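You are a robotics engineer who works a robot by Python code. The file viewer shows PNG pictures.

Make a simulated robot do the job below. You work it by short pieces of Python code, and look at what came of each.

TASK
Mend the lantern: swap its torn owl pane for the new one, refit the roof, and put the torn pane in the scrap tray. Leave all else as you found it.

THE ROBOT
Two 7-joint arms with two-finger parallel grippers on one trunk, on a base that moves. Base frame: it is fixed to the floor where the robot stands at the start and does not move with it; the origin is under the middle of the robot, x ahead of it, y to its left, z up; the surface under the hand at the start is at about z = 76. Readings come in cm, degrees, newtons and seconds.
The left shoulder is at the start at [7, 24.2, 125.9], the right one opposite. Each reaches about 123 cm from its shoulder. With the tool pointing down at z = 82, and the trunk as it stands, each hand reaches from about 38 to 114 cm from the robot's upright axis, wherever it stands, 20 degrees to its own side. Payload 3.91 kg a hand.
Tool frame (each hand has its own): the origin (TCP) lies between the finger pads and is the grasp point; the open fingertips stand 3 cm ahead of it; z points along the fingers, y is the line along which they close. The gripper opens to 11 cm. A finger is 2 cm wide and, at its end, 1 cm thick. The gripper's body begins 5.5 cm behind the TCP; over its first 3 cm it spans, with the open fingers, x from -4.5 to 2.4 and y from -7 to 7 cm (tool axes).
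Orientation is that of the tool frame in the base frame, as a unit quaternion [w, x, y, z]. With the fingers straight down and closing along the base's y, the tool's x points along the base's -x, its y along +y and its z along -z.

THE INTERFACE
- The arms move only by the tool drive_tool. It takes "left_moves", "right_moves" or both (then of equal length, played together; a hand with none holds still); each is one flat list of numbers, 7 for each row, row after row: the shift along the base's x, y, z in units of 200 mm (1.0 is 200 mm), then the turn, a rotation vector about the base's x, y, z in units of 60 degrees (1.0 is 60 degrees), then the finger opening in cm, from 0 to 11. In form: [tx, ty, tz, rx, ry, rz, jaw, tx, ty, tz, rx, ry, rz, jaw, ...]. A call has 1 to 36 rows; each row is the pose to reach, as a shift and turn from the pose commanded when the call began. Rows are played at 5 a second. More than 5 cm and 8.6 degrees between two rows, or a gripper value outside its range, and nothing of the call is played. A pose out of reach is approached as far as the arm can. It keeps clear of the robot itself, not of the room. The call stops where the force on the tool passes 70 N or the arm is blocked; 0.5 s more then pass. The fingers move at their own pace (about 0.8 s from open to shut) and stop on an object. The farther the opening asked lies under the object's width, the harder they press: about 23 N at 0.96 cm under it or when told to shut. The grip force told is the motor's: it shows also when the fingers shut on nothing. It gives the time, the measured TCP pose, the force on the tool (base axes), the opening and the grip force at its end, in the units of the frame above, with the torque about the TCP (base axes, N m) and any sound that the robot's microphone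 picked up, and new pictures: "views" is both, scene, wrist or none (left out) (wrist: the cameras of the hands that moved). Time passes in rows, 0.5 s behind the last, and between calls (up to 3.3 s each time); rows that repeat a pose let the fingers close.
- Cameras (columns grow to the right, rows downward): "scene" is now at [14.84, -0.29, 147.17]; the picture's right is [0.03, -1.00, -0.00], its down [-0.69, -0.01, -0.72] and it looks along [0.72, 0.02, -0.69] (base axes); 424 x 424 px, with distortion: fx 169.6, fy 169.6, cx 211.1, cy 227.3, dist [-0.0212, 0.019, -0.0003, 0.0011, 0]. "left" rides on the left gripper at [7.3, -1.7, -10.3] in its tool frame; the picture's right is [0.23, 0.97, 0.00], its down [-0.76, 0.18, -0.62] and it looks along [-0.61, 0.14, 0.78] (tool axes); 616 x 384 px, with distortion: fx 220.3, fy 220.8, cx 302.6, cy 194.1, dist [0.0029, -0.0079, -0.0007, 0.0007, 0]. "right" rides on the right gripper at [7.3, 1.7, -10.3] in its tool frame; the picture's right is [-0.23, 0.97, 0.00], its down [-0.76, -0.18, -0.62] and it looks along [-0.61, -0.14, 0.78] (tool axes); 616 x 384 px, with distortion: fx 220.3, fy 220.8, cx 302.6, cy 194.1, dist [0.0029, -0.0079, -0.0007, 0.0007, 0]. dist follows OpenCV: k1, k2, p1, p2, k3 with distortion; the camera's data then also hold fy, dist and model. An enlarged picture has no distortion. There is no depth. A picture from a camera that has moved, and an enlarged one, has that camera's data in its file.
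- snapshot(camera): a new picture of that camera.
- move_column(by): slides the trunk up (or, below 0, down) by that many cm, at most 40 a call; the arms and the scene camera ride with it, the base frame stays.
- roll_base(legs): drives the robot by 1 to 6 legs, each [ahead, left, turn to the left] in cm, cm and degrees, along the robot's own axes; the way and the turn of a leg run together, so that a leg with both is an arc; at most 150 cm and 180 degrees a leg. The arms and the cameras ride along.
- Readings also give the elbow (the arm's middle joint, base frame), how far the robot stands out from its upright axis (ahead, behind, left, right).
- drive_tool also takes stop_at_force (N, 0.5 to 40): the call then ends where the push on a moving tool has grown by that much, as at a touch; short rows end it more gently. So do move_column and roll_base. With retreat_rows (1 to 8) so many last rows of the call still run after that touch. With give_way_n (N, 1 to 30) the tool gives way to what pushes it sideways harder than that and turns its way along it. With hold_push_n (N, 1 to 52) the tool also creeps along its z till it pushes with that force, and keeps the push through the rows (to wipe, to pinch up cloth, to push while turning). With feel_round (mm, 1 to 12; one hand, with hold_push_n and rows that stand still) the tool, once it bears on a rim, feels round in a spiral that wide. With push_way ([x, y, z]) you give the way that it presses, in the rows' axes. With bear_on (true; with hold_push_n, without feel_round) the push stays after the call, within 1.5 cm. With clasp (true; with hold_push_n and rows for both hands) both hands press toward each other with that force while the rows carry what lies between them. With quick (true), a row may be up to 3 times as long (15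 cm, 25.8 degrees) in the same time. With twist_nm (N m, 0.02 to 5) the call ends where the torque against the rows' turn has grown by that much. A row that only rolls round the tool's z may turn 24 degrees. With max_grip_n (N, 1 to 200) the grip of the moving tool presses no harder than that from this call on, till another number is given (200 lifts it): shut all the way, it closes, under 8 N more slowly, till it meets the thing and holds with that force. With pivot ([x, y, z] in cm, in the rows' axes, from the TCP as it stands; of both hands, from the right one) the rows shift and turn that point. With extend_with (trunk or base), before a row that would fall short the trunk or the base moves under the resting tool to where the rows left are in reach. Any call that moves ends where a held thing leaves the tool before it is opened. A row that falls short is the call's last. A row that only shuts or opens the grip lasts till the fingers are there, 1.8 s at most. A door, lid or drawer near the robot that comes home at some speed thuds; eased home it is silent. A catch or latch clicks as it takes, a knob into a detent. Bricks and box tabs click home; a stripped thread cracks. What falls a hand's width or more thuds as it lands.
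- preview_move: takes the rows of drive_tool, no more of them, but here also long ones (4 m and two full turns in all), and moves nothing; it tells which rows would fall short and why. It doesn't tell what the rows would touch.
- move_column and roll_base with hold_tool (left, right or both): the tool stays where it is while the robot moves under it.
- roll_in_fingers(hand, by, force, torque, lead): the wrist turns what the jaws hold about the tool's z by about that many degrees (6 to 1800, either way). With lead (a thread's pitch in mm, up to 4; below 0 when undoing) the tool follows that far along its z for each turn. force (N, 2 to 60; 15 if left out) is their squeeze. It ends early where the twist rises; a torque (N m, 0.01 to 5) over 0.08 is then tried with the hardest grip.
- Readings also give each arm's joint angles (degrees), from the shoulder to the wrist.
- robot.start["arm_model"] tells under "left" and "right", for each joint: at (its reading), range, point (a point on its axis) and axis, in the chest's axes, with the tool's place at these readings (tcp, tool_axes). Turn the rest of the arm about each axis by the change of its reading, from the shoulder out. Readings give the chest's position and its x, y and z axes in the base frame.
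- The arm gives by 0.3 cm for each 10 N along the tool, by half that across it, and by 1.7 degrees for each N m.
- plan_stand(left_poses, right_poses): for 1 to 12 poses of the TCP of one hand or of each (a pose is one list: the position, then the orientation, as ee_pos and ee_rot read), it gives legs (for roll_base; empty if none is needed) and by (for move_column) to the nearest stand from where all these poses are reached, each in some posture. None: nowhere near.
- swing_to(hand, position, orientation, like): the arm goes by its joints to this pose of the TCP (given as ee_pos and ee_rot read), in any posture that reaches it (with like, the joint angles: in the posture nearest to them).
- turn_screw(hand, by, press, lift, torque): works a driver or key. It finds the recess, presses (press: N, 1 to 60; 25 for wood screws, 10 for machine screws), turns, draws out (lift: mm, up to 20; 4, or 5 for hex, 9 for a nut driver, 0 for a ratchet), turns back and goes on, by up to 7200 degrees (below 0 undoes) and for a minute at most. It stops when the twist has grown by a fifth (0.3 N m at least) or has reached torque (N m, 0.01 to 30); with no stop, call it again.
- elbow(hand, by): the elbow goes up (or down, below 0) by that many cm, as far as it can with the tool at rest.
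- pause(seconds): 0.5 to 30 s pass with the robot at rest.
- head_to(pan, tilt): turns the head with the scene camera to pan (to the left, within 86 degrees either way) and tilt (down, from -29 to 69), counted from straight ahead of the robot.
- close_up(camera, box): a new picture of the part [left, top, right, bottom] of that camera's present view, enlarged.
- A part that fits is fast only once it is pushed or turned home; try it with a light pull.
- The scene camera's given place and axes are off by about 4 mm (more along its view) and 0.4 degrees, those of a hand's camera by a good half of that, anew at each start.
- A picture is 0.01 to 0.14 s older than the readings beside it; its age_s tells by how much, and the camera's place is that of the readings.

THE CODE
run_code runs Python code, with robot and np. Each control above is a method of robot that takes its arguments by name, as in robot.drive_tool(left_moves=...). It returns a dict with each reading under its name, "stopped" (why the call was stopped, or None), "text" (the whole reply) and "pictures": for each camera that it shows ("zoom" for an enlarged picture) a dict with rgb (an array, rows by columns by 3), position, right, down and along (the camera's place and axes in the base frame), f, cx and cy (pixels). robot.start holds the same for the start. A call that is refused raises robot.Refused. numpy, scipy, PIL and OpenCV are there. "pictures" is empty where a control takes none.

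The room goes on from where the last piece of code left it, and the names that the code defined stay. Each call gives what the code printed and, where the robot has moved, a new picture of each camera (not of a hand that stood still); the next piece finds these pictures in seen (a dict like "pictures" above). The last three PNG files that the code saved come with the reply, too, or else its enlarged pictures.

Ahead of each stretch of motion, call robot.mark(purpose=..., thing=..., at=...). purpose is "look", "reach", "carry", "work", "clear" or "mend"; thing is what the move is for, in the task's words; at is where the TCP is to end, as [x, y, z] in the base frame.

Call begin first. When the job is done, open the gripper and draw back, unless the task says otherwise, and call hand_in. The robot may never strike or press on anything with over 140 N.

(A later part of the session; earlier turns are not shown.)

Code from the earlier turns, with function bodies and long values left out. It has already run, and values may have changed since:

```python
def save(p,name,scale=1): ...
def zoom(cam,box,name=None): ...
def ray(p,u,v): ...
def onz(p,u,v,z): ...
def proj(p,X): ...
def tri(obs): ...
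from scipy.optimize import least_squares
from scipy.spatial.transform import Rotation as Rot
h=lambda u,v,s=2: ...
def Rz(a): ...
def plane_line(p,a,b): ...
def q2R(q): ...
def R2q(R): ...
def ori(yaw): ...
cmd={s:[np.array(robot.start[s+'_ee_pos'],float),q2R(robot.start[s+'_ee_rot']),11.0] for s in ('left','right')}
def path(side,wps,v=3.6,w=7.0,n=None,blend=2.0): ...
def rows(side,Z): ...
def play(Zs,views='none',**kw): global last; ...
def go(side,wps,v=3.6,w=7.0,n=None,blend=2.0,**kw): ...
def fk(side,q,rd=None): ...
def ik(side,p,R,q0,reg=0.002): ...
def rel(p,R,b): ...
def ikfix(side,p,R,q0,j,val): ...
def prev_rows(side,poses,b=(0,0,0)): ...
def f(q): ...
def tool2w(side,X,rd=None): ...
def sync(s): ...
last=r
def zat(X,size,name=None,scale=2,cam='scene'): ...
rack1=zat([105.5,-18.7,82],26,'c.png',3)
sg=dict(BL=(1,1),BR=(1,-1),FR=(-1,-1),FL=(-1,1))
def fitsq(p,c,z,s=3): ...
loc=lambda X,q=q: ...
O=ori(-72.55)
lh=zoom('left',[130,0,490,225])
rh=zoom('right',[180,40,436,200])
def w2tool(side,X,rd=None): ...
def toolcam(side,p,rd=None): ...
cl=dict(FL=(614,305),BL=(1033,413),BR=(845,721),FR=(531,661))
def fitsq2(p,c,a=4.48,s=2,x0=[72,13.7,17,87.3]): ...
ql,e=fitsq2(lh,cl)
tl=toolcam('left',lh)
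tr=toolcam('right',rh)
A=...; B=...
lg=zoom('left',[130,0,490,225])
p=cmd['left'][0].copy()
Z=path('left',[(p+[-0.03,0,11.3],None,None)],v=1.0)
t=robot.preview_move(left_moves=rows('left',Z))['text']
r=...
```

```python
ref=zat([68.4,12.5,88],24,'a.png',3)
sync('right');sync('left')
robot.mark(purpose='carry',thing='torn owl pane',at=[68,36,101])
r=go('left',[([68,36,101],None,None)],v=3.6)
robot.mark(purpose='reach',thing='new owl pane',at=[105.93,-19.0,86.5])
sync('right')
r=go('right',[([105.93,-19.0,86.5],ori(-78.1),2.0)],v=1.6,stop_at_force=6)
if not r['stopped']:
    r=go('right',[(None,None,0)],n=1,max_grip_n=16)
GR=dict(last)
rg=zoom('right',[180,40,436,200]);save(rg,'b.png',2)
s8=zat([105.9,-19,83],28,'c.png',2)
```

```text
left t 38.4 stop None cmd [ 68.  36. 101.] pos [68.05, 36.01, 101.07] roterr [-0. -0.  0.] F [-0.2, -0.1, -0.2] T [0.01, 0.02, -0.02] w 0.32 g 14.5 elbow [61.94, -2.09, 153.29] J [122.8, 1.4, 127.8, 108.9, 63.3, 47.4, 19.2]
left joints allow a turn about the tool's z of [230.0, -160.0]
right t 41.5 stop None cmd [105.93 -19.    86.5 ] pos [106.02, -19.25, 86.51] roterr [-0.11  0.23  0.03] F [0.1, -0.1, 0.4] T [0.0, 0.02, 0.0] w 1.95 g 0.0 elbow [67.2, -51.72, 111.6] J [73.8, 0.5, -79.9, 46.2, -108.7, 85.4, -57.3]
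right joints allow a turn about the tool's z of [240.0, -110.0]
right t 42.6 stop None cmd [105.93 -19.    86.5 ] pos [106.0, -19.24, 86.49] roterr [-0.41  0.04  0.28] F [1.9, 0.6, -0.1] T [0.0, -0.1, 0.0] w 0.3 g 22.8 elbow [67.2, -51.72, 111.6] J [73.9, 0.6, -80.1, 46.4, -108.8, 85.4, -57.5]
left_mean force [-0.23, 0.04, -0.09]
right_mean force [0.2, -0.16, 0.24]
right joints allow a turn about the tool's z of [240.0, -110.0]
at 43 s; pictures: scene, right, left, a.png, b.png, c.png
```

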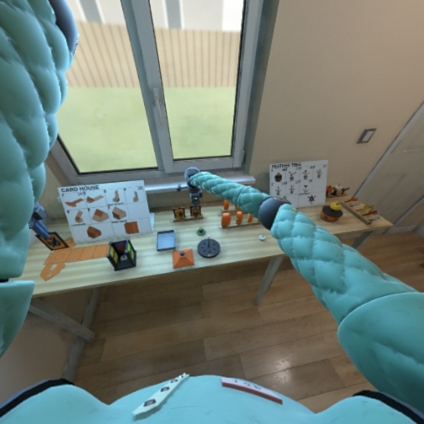

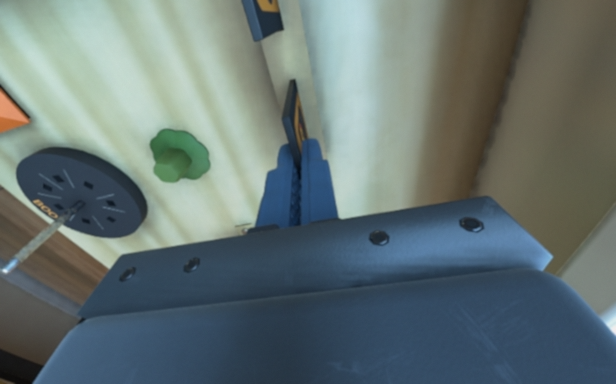

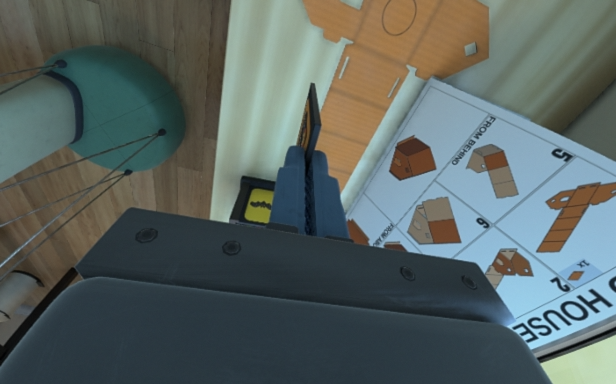

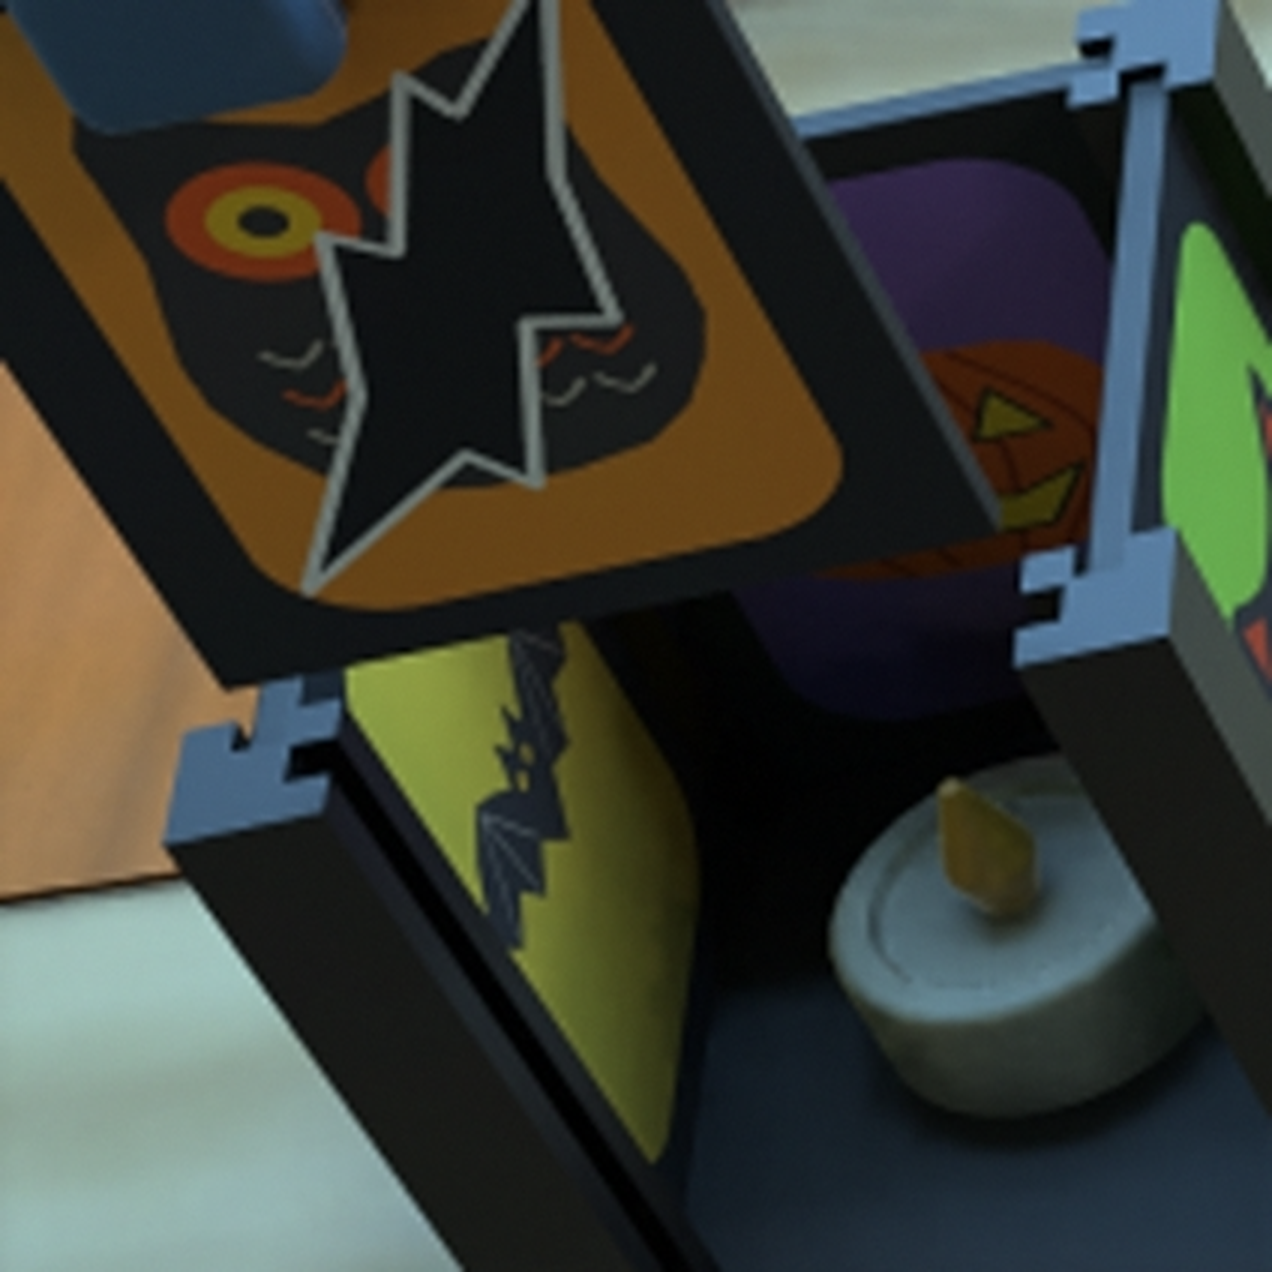

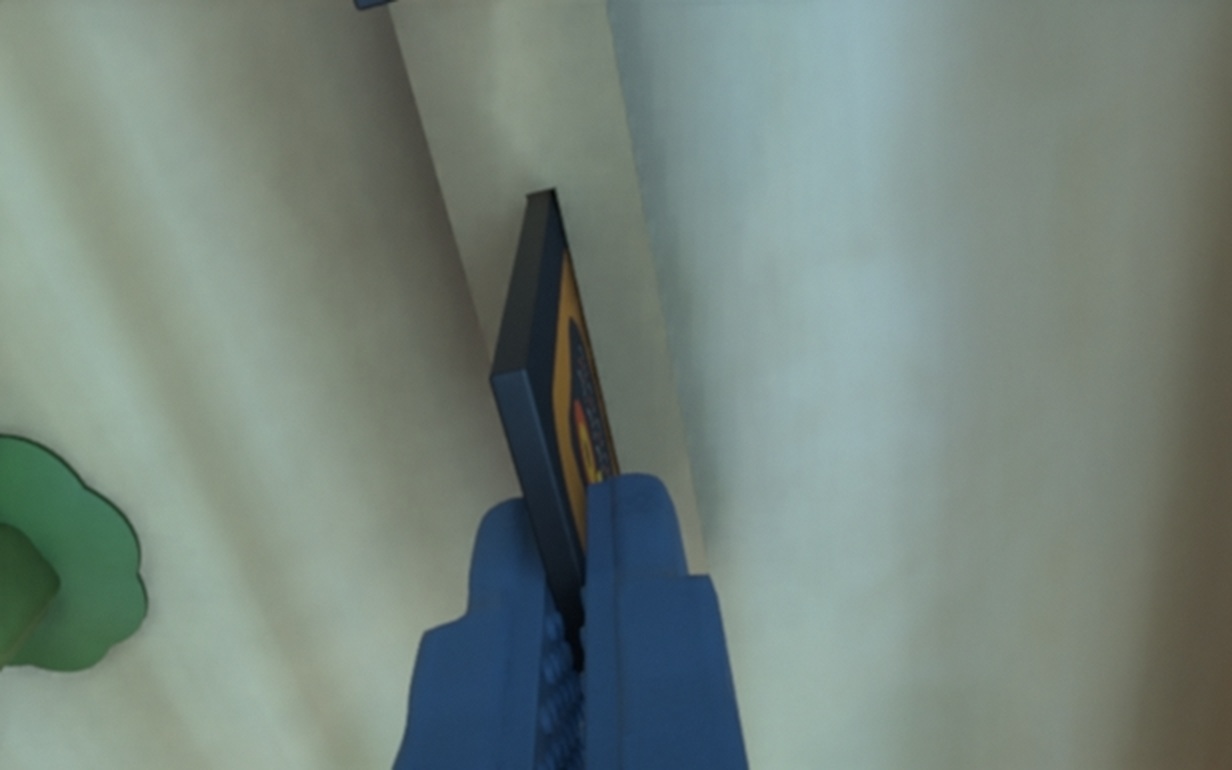

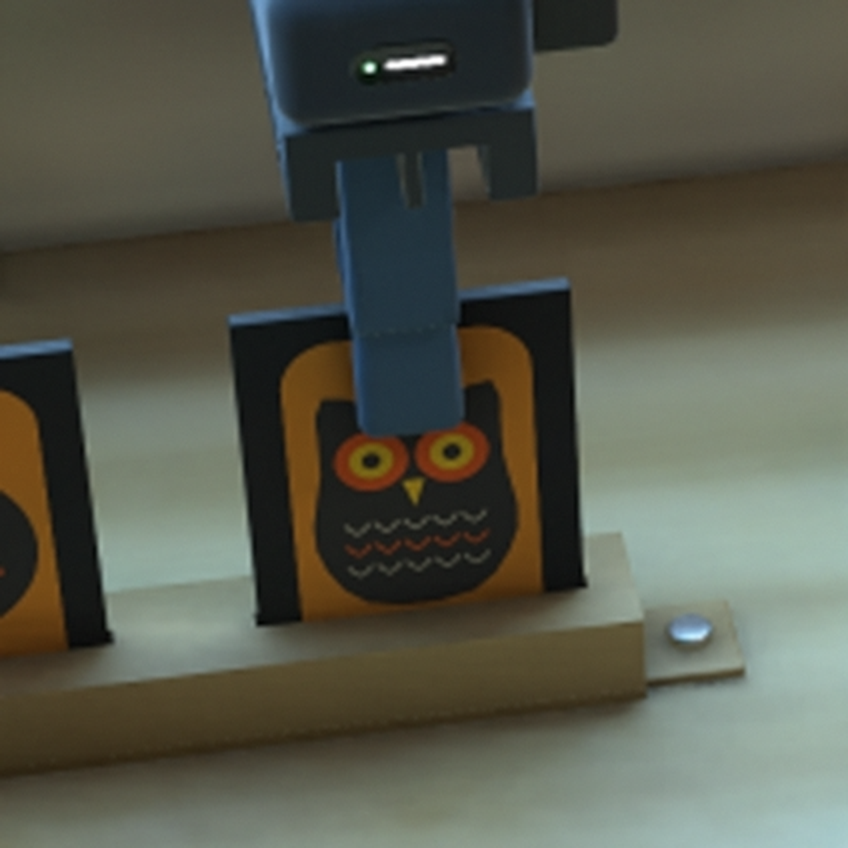

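```python
empty=zat([70,13,86],28,'c.png',3)
sync('right')
p=cmd['right'][0].copy()
robot.mark(purpose='carry',thing='new owl pane',at=[68.4,12.5,87.7])
r=go('right',[(p+[0,0,2.8],None,None)],n=4,stop_at_force=8)
if not r['stopped']:
    Z=path('right',[([103.5,-18.5,96],None,None),([88,-5,100.5],ori(-75),None),([70,11.2,100.3],O,None),([68.4,12.5,98.9],O,None)],v=3.6,blend=4)
    t=robot.preview_move(right_moves=rows('right',Z))['text'];print(t)
    if t.startswith('every'):
        r=play({'right':Z})
        i1=zoom('right',[130,0,490,225]);save(i1,'a.png',2)
        j1=zat([68.4,12.5,88],24,'b.png',3)
        I1=dict(last)
```

```text
right t 44.4 stop None cmd [106.   -19.24  89.29] pos [105.86, -19.46, 89.28] roterr [-0.09  0.07  0.07] F [-0.7, 0.4, -0.1] T [0.0, -0.03, 0.01] w 0.3 g 13.8 elbow [67.02, -52.53, 112.91] J [75.3, 1.2, -79.8, 48.1, -108.1, 87.1, -56.6]
right joints allow a turn about the tool's z of [240.0, -110.0]
every row is in reach
right t 48.4 stop None cmd [68.4 12.5 98.9] pos [68.22, 12.38, 99.02] roterr [ 0.16  0.02 -0.04] F [0.9, -0.7, -0.3] T [0.02, -0.02, 0.0] w 0.3 g 14.3 elbow [64.32, -37.46, 112.23] J [73.9, -14.8, -81.6, 79.1, -108.4, 98.6, -16.5]
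right joints allow a turn about the tool's z of [160.0, -150.0]
at 48 s; pictures: scene, right, c.png, a.png, b.png
```

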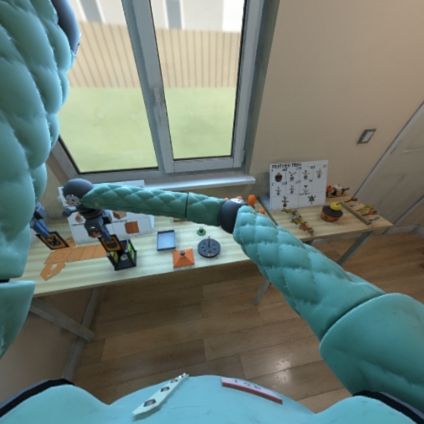

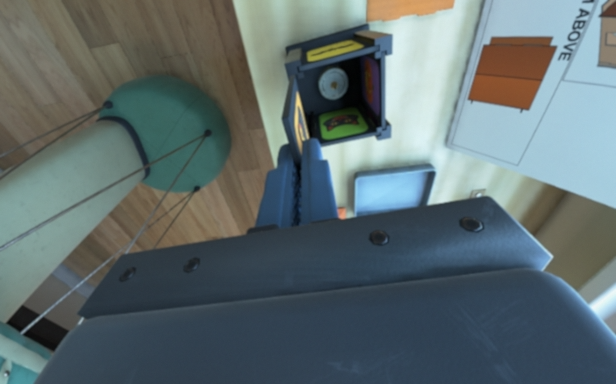

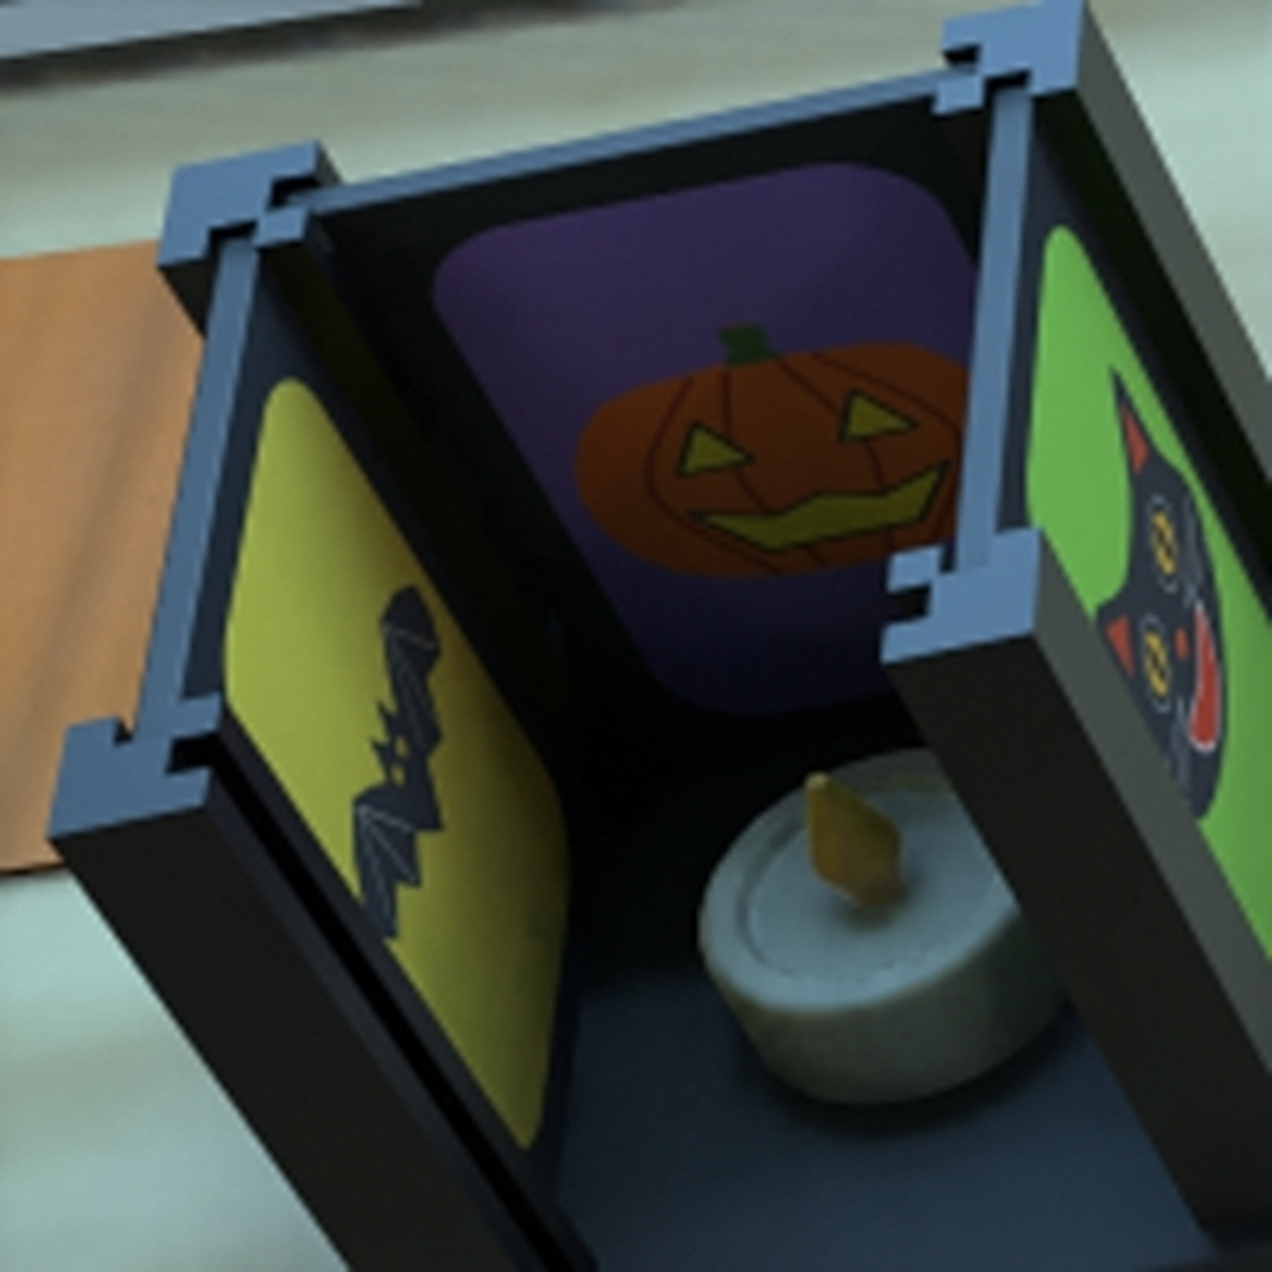

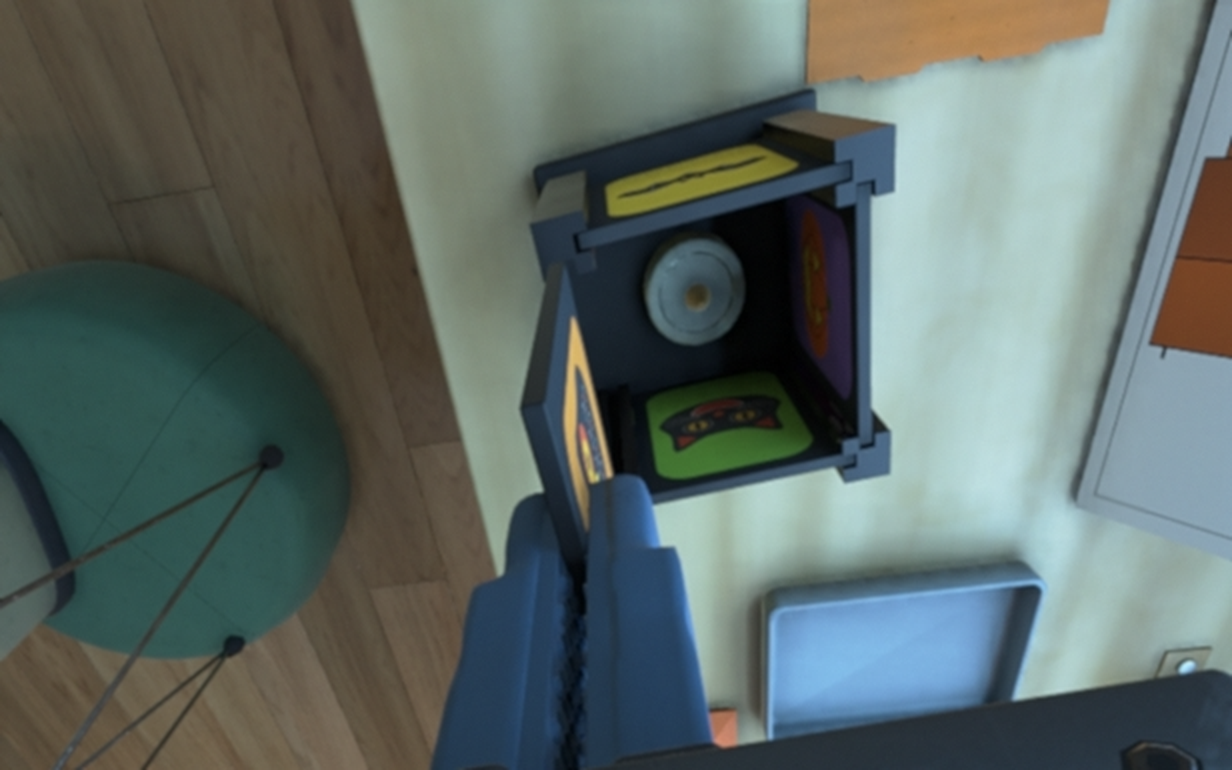

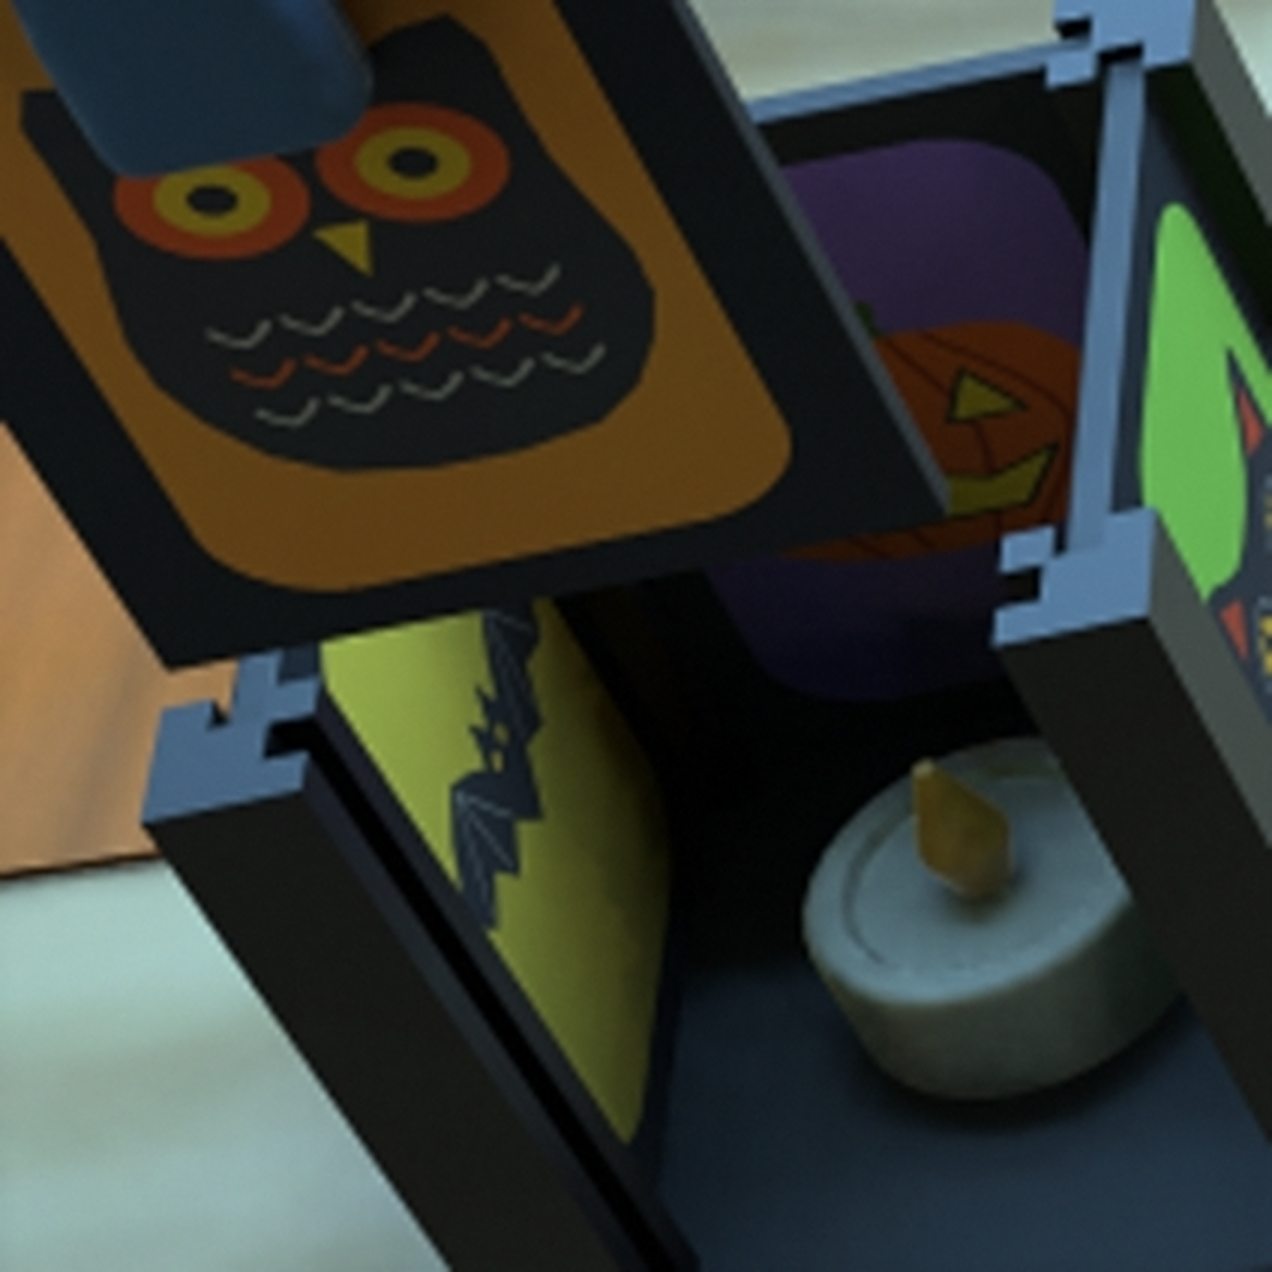

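```python
def saveg(p,name,scale=2,g=0.6):
    q=dict(p);q['rgb']=(255*(p['rgb']/255.)**g).astype(np.uint8);save(q,name,scale)
i1a=zoom('right',[262,52,326,92]);saveg(i1a,'a.png')
i1b=zoom('right',[240,24,432,144]);saveg(i1b,'b.png')
j1b=zat([69,12.5,92],40,'c.png',3);saveg(j1b,'c.png',3)
```

```text
at 48 s; pictures: a.png, b.png, c.png
```

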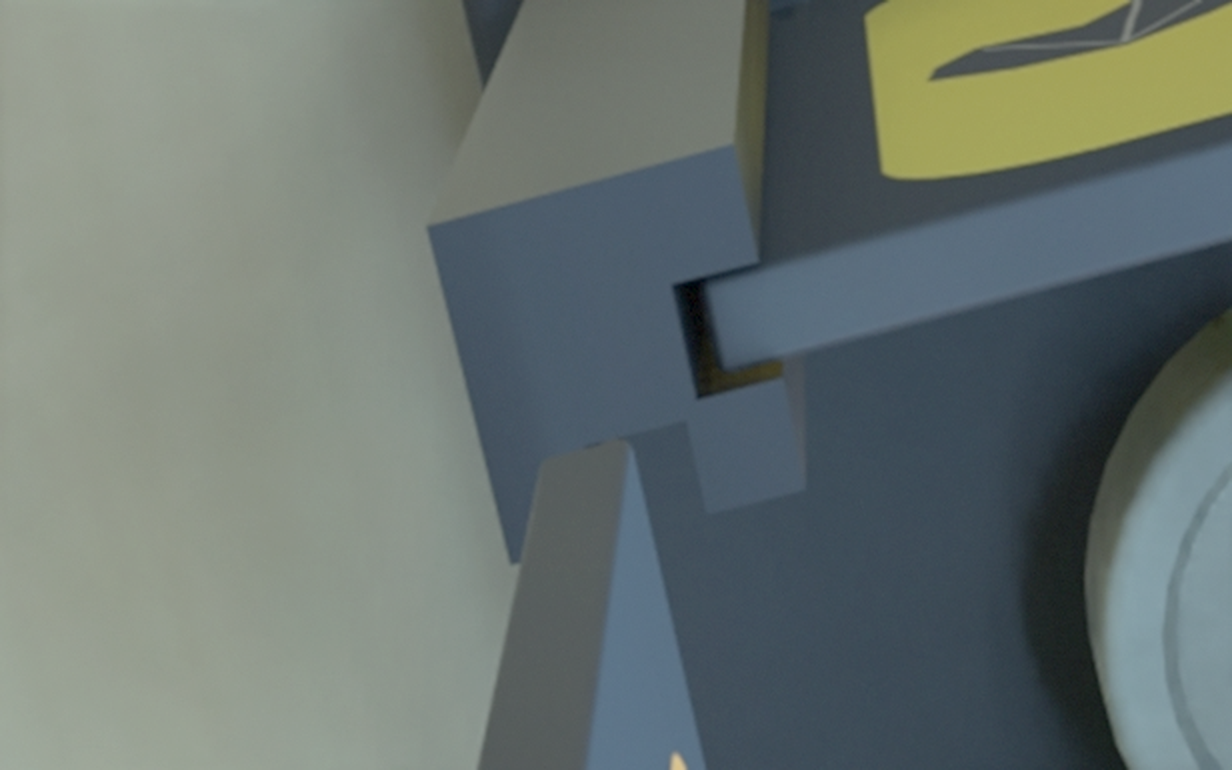

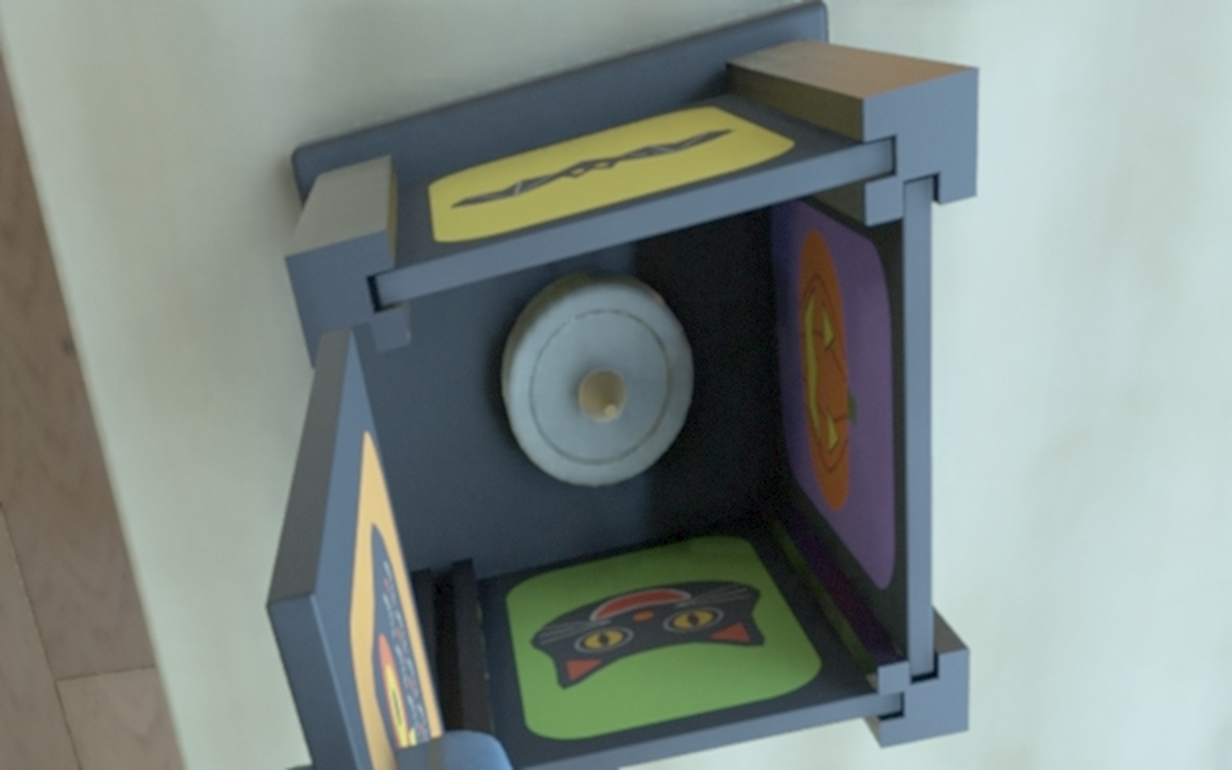

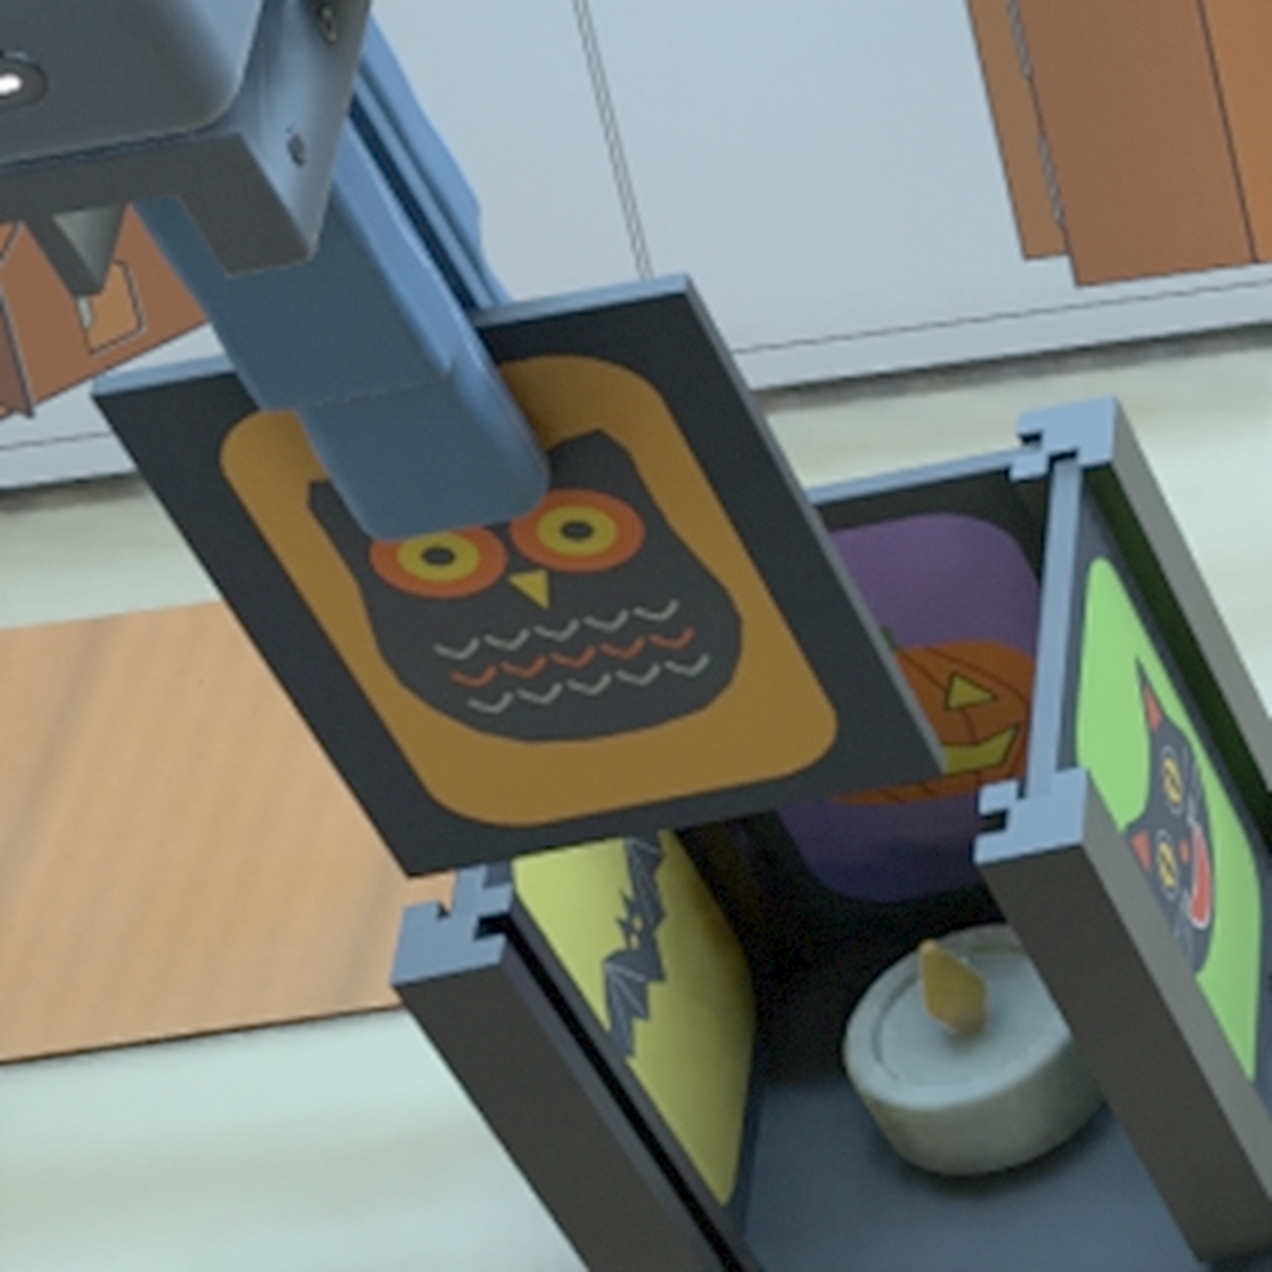

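```python
def lcam(p,q):
    c=dict(p);M=Rz(-q[2]);c['position']=M@(np.array(p['position'])-[q[0],q[1],q[3]])
    for k in('right','down','along'):c[k]=M@np.array(p[k])
    return c
qh,e=fitsq2(i1b,dict(FL=(286,258),BL=(977,68),BR=(968,729)));print('hand',qh,e)
qs,e=fitsq2(j1b,dict(FL=(391,985),FR=(1085,844),BR=(1114,396)),s=3);print('scene',qs,e)
Ha,Hb,Sa,Sb=lcam(i1a,qh),lcam(i1b,qh),lcam(j1,qs),lcam(j1b,qs)
for n,uv in dict(FL=(428,227),sideO=(672,286),sideI=(697,399),slotI=(686,421),lipI=(708,514),lipO=(511,565)).items(): print(n,onz(Ha,*h(*uv),0))
for n,uv in dict(FL=(142,824),FR=(1148,615),Lf=(264,758),Lb=(270,724),Rf=(1037,600),Rb=(1041,567)).items(): print(n,onz(Sa,*h(*uv,3),0))
def pane_pts(x,T=.36):
    R=Rot.from_rotvec(x[3:6],degrees=True);W,H=x[6],x[7]
    return lambda fb,lr,tb: R.apply([fb*T/2,lr*W/2,tb*H])+x[:3]
obs=[(Sb,(-1,1,1),h(95,397,3)),(Sb,(-1,-1,1),h(686,292,3)),(Sb,(-1,1,0),h(411,877,3)),(Sb,(-1,-1,0),h(944,773,3)),(Sa,(-1,1,0),h(171,669,3)),(Sa,(-1,-1,0),h(947,514,3)),
(Ha,(-1,1,0),h(541,459)),(Ha,(1,1,0),h(632,438)),(Hb,(-1,1,1),h(267,604)),(Hb,(1,1,1),h(314,595))]
def fitpane(obs,x0=[-3.77,0,1.2,0,0,0,6.85,9.8]):
    def f(x):
        P=pane_pts(x);out=[]
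        for c,k,uv in obs:
            o,d=ray(c,*uv);out.append(np.cross(P(*k)-o,d))
        return np.concatenate(out)
    s=least_squares(f,x0);return s.x,np.abs(s.fun).max()
xp,e=fitpane(obs);print(xp,e)
print('corner',tri([(Ha,*h(541,459)),(Sa,*h(171,669,3))]))
t=toolcam('right',i1b);ta=toolcam('right',i1a)
print('tool: bottom',onz(ta,*h(586.5,448.5),10.3),'top',onz(t,*h(290.5,599.5),0.55))
```

```text
hand [71.92 13.71 17.48 87.56] 0.27480836551194443
scene [71.97 13.58 17.61 87.35] 0.8499519166326195
FL [-4.49  4.49  0.  ]
sideO [-3.49  4.02  0.  ]
sideI [-3.49  3.56  0.  ]
slotI [-3.56  3.48  0.  ]
lipI [-3.56  3.09  0.  ]
lipO [-4.5   3.09  0.  ]
FL [-4.44  4.49  0.  ]
FR [-4.48 -4.48 -0.  ]
Lf [-3.93  3.49  0.  ]
Lb [-3.51  3.49  0.  ]
Rf [-3.98 -3.44  0.  ]
Rb [-3.56 -3.45  0.  ]
[-3.88  0.29  1.55  0.51  0.02  0.03  6.85  9.57] 0.06001226476134747
corner (array([-4.08,  3.71,  1.59]), [0.04155926669553925, 0.0415592666955424])
tool: bottom [ 3.8  -0.02 10.3 ] top [ 3.75 -0.01  0.55]
at 48 s; pictures: none, as the robot has not moved
```

```python
ML=Rz(17.5)
def nudge(side,dloc,rloc=(0,0,0),arm=10.2):
    dR=Rot.from_rotvec(ML@np.array(rloc,float),degrees=True)
    piv=cmd[side][0]+[0,0,-arm]
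    return piv+ML@np.array(dloc,float)+dR.apply([0,0,arm]),dR*cmd[side][1],None
r=go('right',[nudge('right',[0.09,-0.29,-1.15],[-0.45,0,0])],n=4,stop_at_force=3)
i2a=zoom('right',[262,52,326,92]);saveg(i2a,'a.png')
i2b=zoom('right',[240,24,432,144]);saveg(i2b,'b.png')
j2=zat([68.4,12.5,88],24);saveg(j2,'c.png',3)
```

```text
right t 49.7 stop None cmd [68.55 12.33 97.75] pos [68.46, 12.21, 97.73] roterr [ 0.56  0.32 -0.04] F [0.3, 0.8, -0.8] T [-0.02, -0.02, -0.01] w 0.3 g 14.4 elbow [64.48, -37.96, 111.74] J [73.4, -14.5, -82.3, 79.0, -108.8, 97.8, -16.8]
right joints allow a turn about the tool's z of [160.0, -150.0]
at 50 s; pictures: scene, right, a.png, b.png, c.png
```

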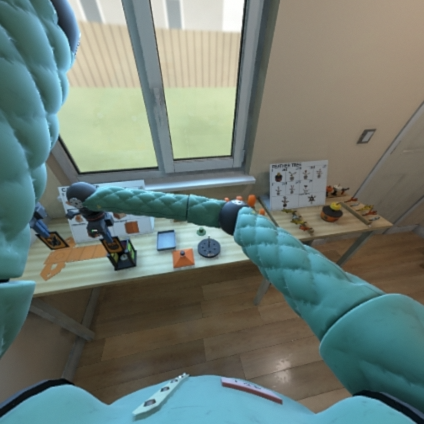

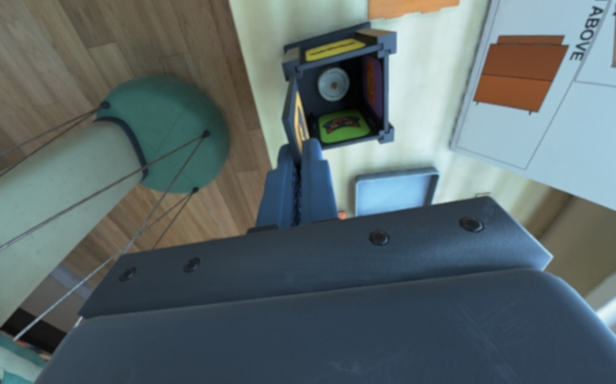

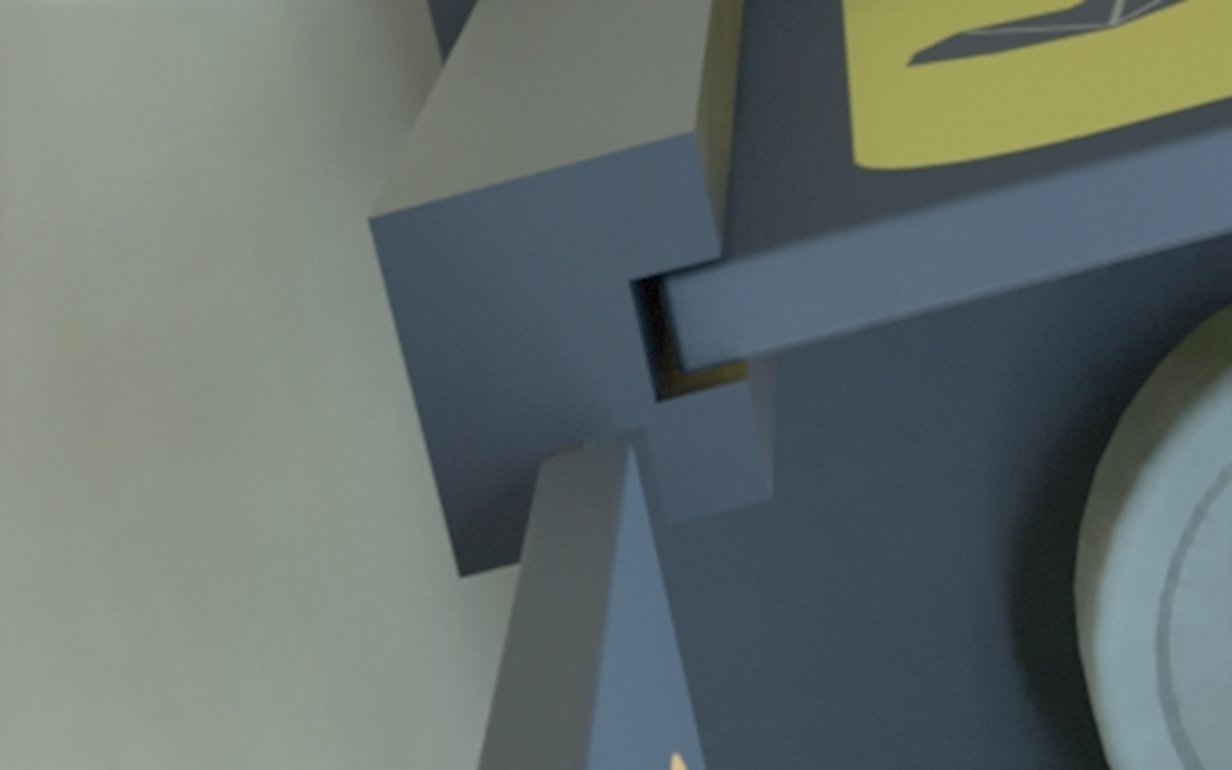

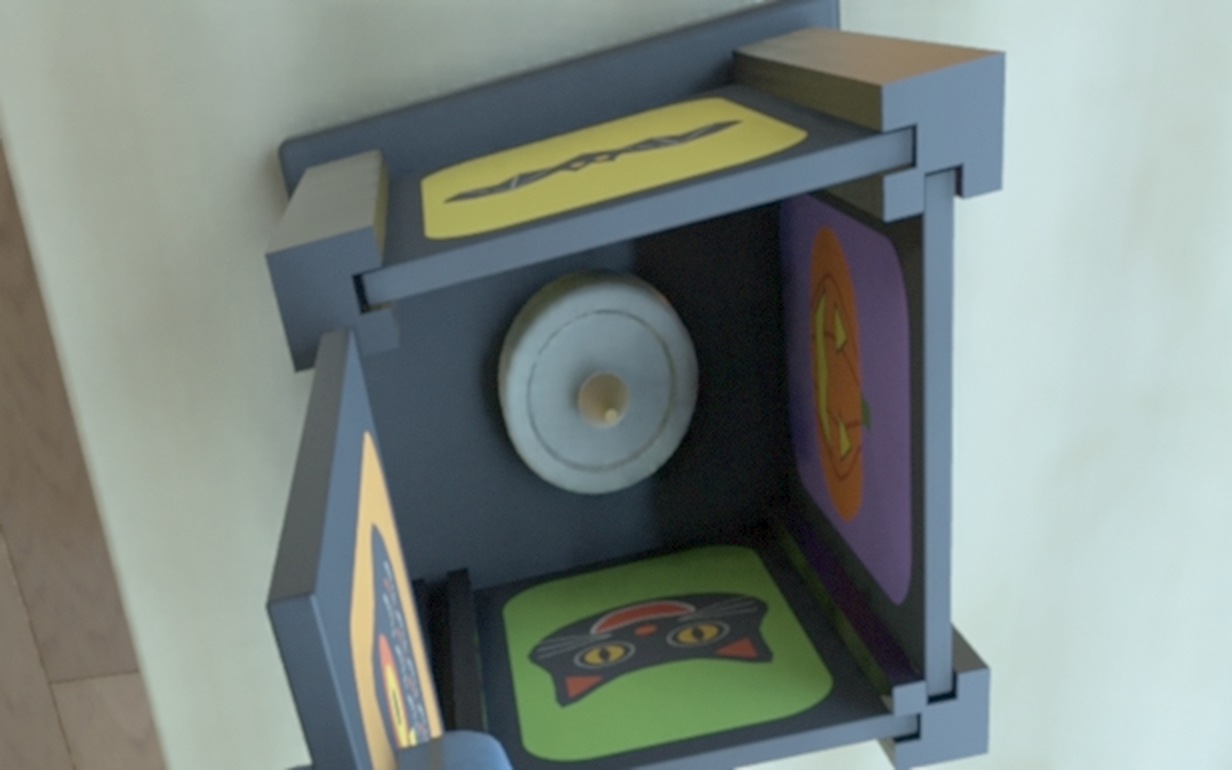

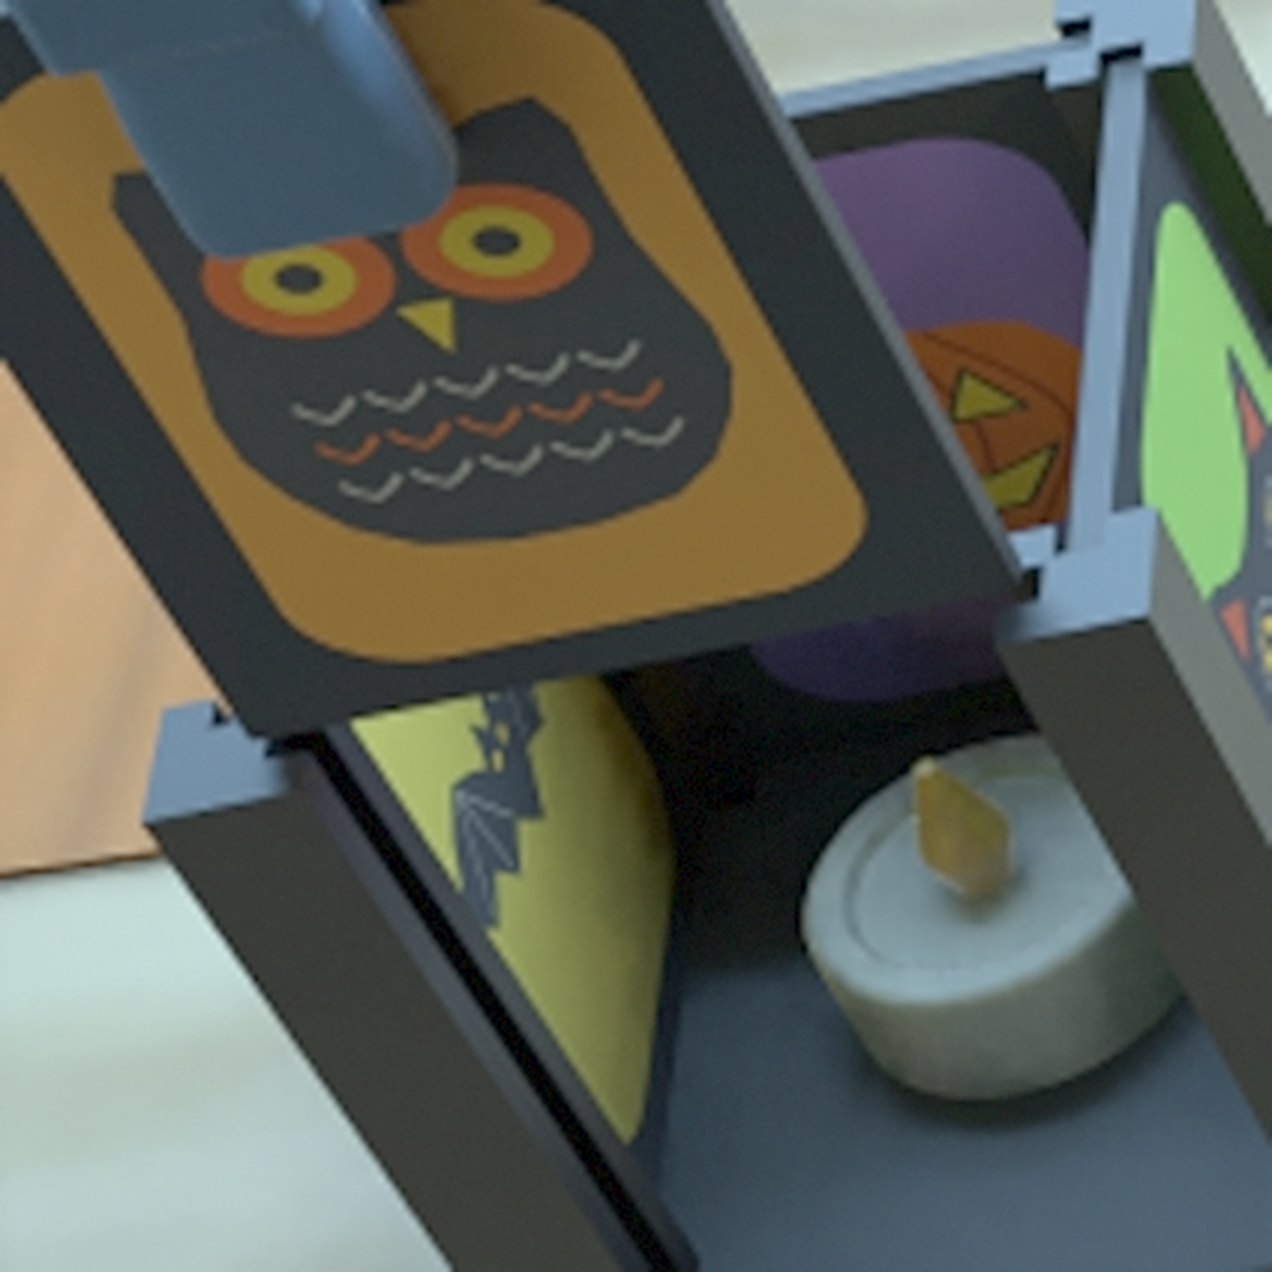

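```python
qh2,e=fitsq2(i2b,dict(FL=(266,255),BL=(1005,51),BR=(988,751)));print('hand',qh2,e)
Ha=lcam(i2a,qh2);Hb=lcam(i2b,qh2)
for n,uv in dict(FL=(368,219),slotI=(643,425),lipI=(667,523),lipO=(460,577)).items(): print(n,onz(Ha,*h(*uv),0))
Sa2=lcam(j2,qs)
print(onz(Sa2,*h(143,824,3),0),onz(Sa2,*h(1148,615,3),0))
print('corner',tri([(Ha,*h(541,459)),(Sa2,*h(252,738,3))]))
for z in (.2,.3,.4): print(z,onz(Ha,*h(541,459),z),onz(Ha,*h(632,438),z),onz(Sa2,*h(252,738,3),z),onz(Sa2,*h(1021,587,3),z))
print('top',onz(Hb,*h(267,604),9.95),onz(Hb,*h(314,595),9.95))
```

```text
hand [72.05 13.74 17.52 87.69] 0.19219474257249658
FL [-4.5   4.49  0.  ]
slotI [-3.57  3.48  0.  ]
lipI [-3.56  3.09  0.  ]
lipO [-4.5   3.09  0.  ]
[-4.45  4.5   0.  ] [-4.48 -4.47  0.  ]
corner (array([-3.99,  3.49,  0.35]), [0.022791566835900657, 0.02279156683590121])
0.2 [-4.01  3.49  0.2 ] [-3.61  3.48  0.2 ] [-3.83  3.55  0.2 ] [-3.96 -3.35  0.2 ]
0.3 [-4.   3.5  0.3] [-3.61  3.49  0.3 ] [-3.93  3.5   0.3 ] [-4.05 -3.38  0.3 ]
0.4 [-3.99  3.52  0.4 ] [-3.6   3.51  0.4 ] [-4.02  3.45  0.4 ] [-4.15 -3.42  0.4 ]
top [-3.99  3.46  9.95] [-3.63  3.44  9.95]
at 50 s; pictures: none, as the robot has not moved
```

```python
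w1=nudge('right',[0,-0.085,-0.05]);w2=nudge('right',[0,-0.085,-1.6])
Z=np.array([np.r_[w1[0]+(w2[0]-w1[0])*u,0,0,0,0] for u in (0,.1,.25,.45,.7,1)])
r=play({'right':Z},stop_at_force=3)
i3a=zoom('right',[262,52,326,92]);saveg(i3a,'a.png',1)
j3=zat([68.4,12.5,88],24);saveg(j3,'c.png',2)
```

```text
right t 51.2 stop None cmd [68.57 12.25 96.15] pos [68.54, 12.15, 96.06] roterr [ 0.02  0.15 -0.04] F [-0.3, -0.2, 0.0] T [-0.02, 0.02, -0.02] w 0.3 g 14.1 elbow [64.38, -37.66, 111.13] J [72.8, -14.5, -83.4, 78.4, -109.3, 97.2, -17.0]
right joints allow a turn about the tool's z of [160.0, -150.0]
at 51 s; pictures: scene, right, a.png, c.png
```

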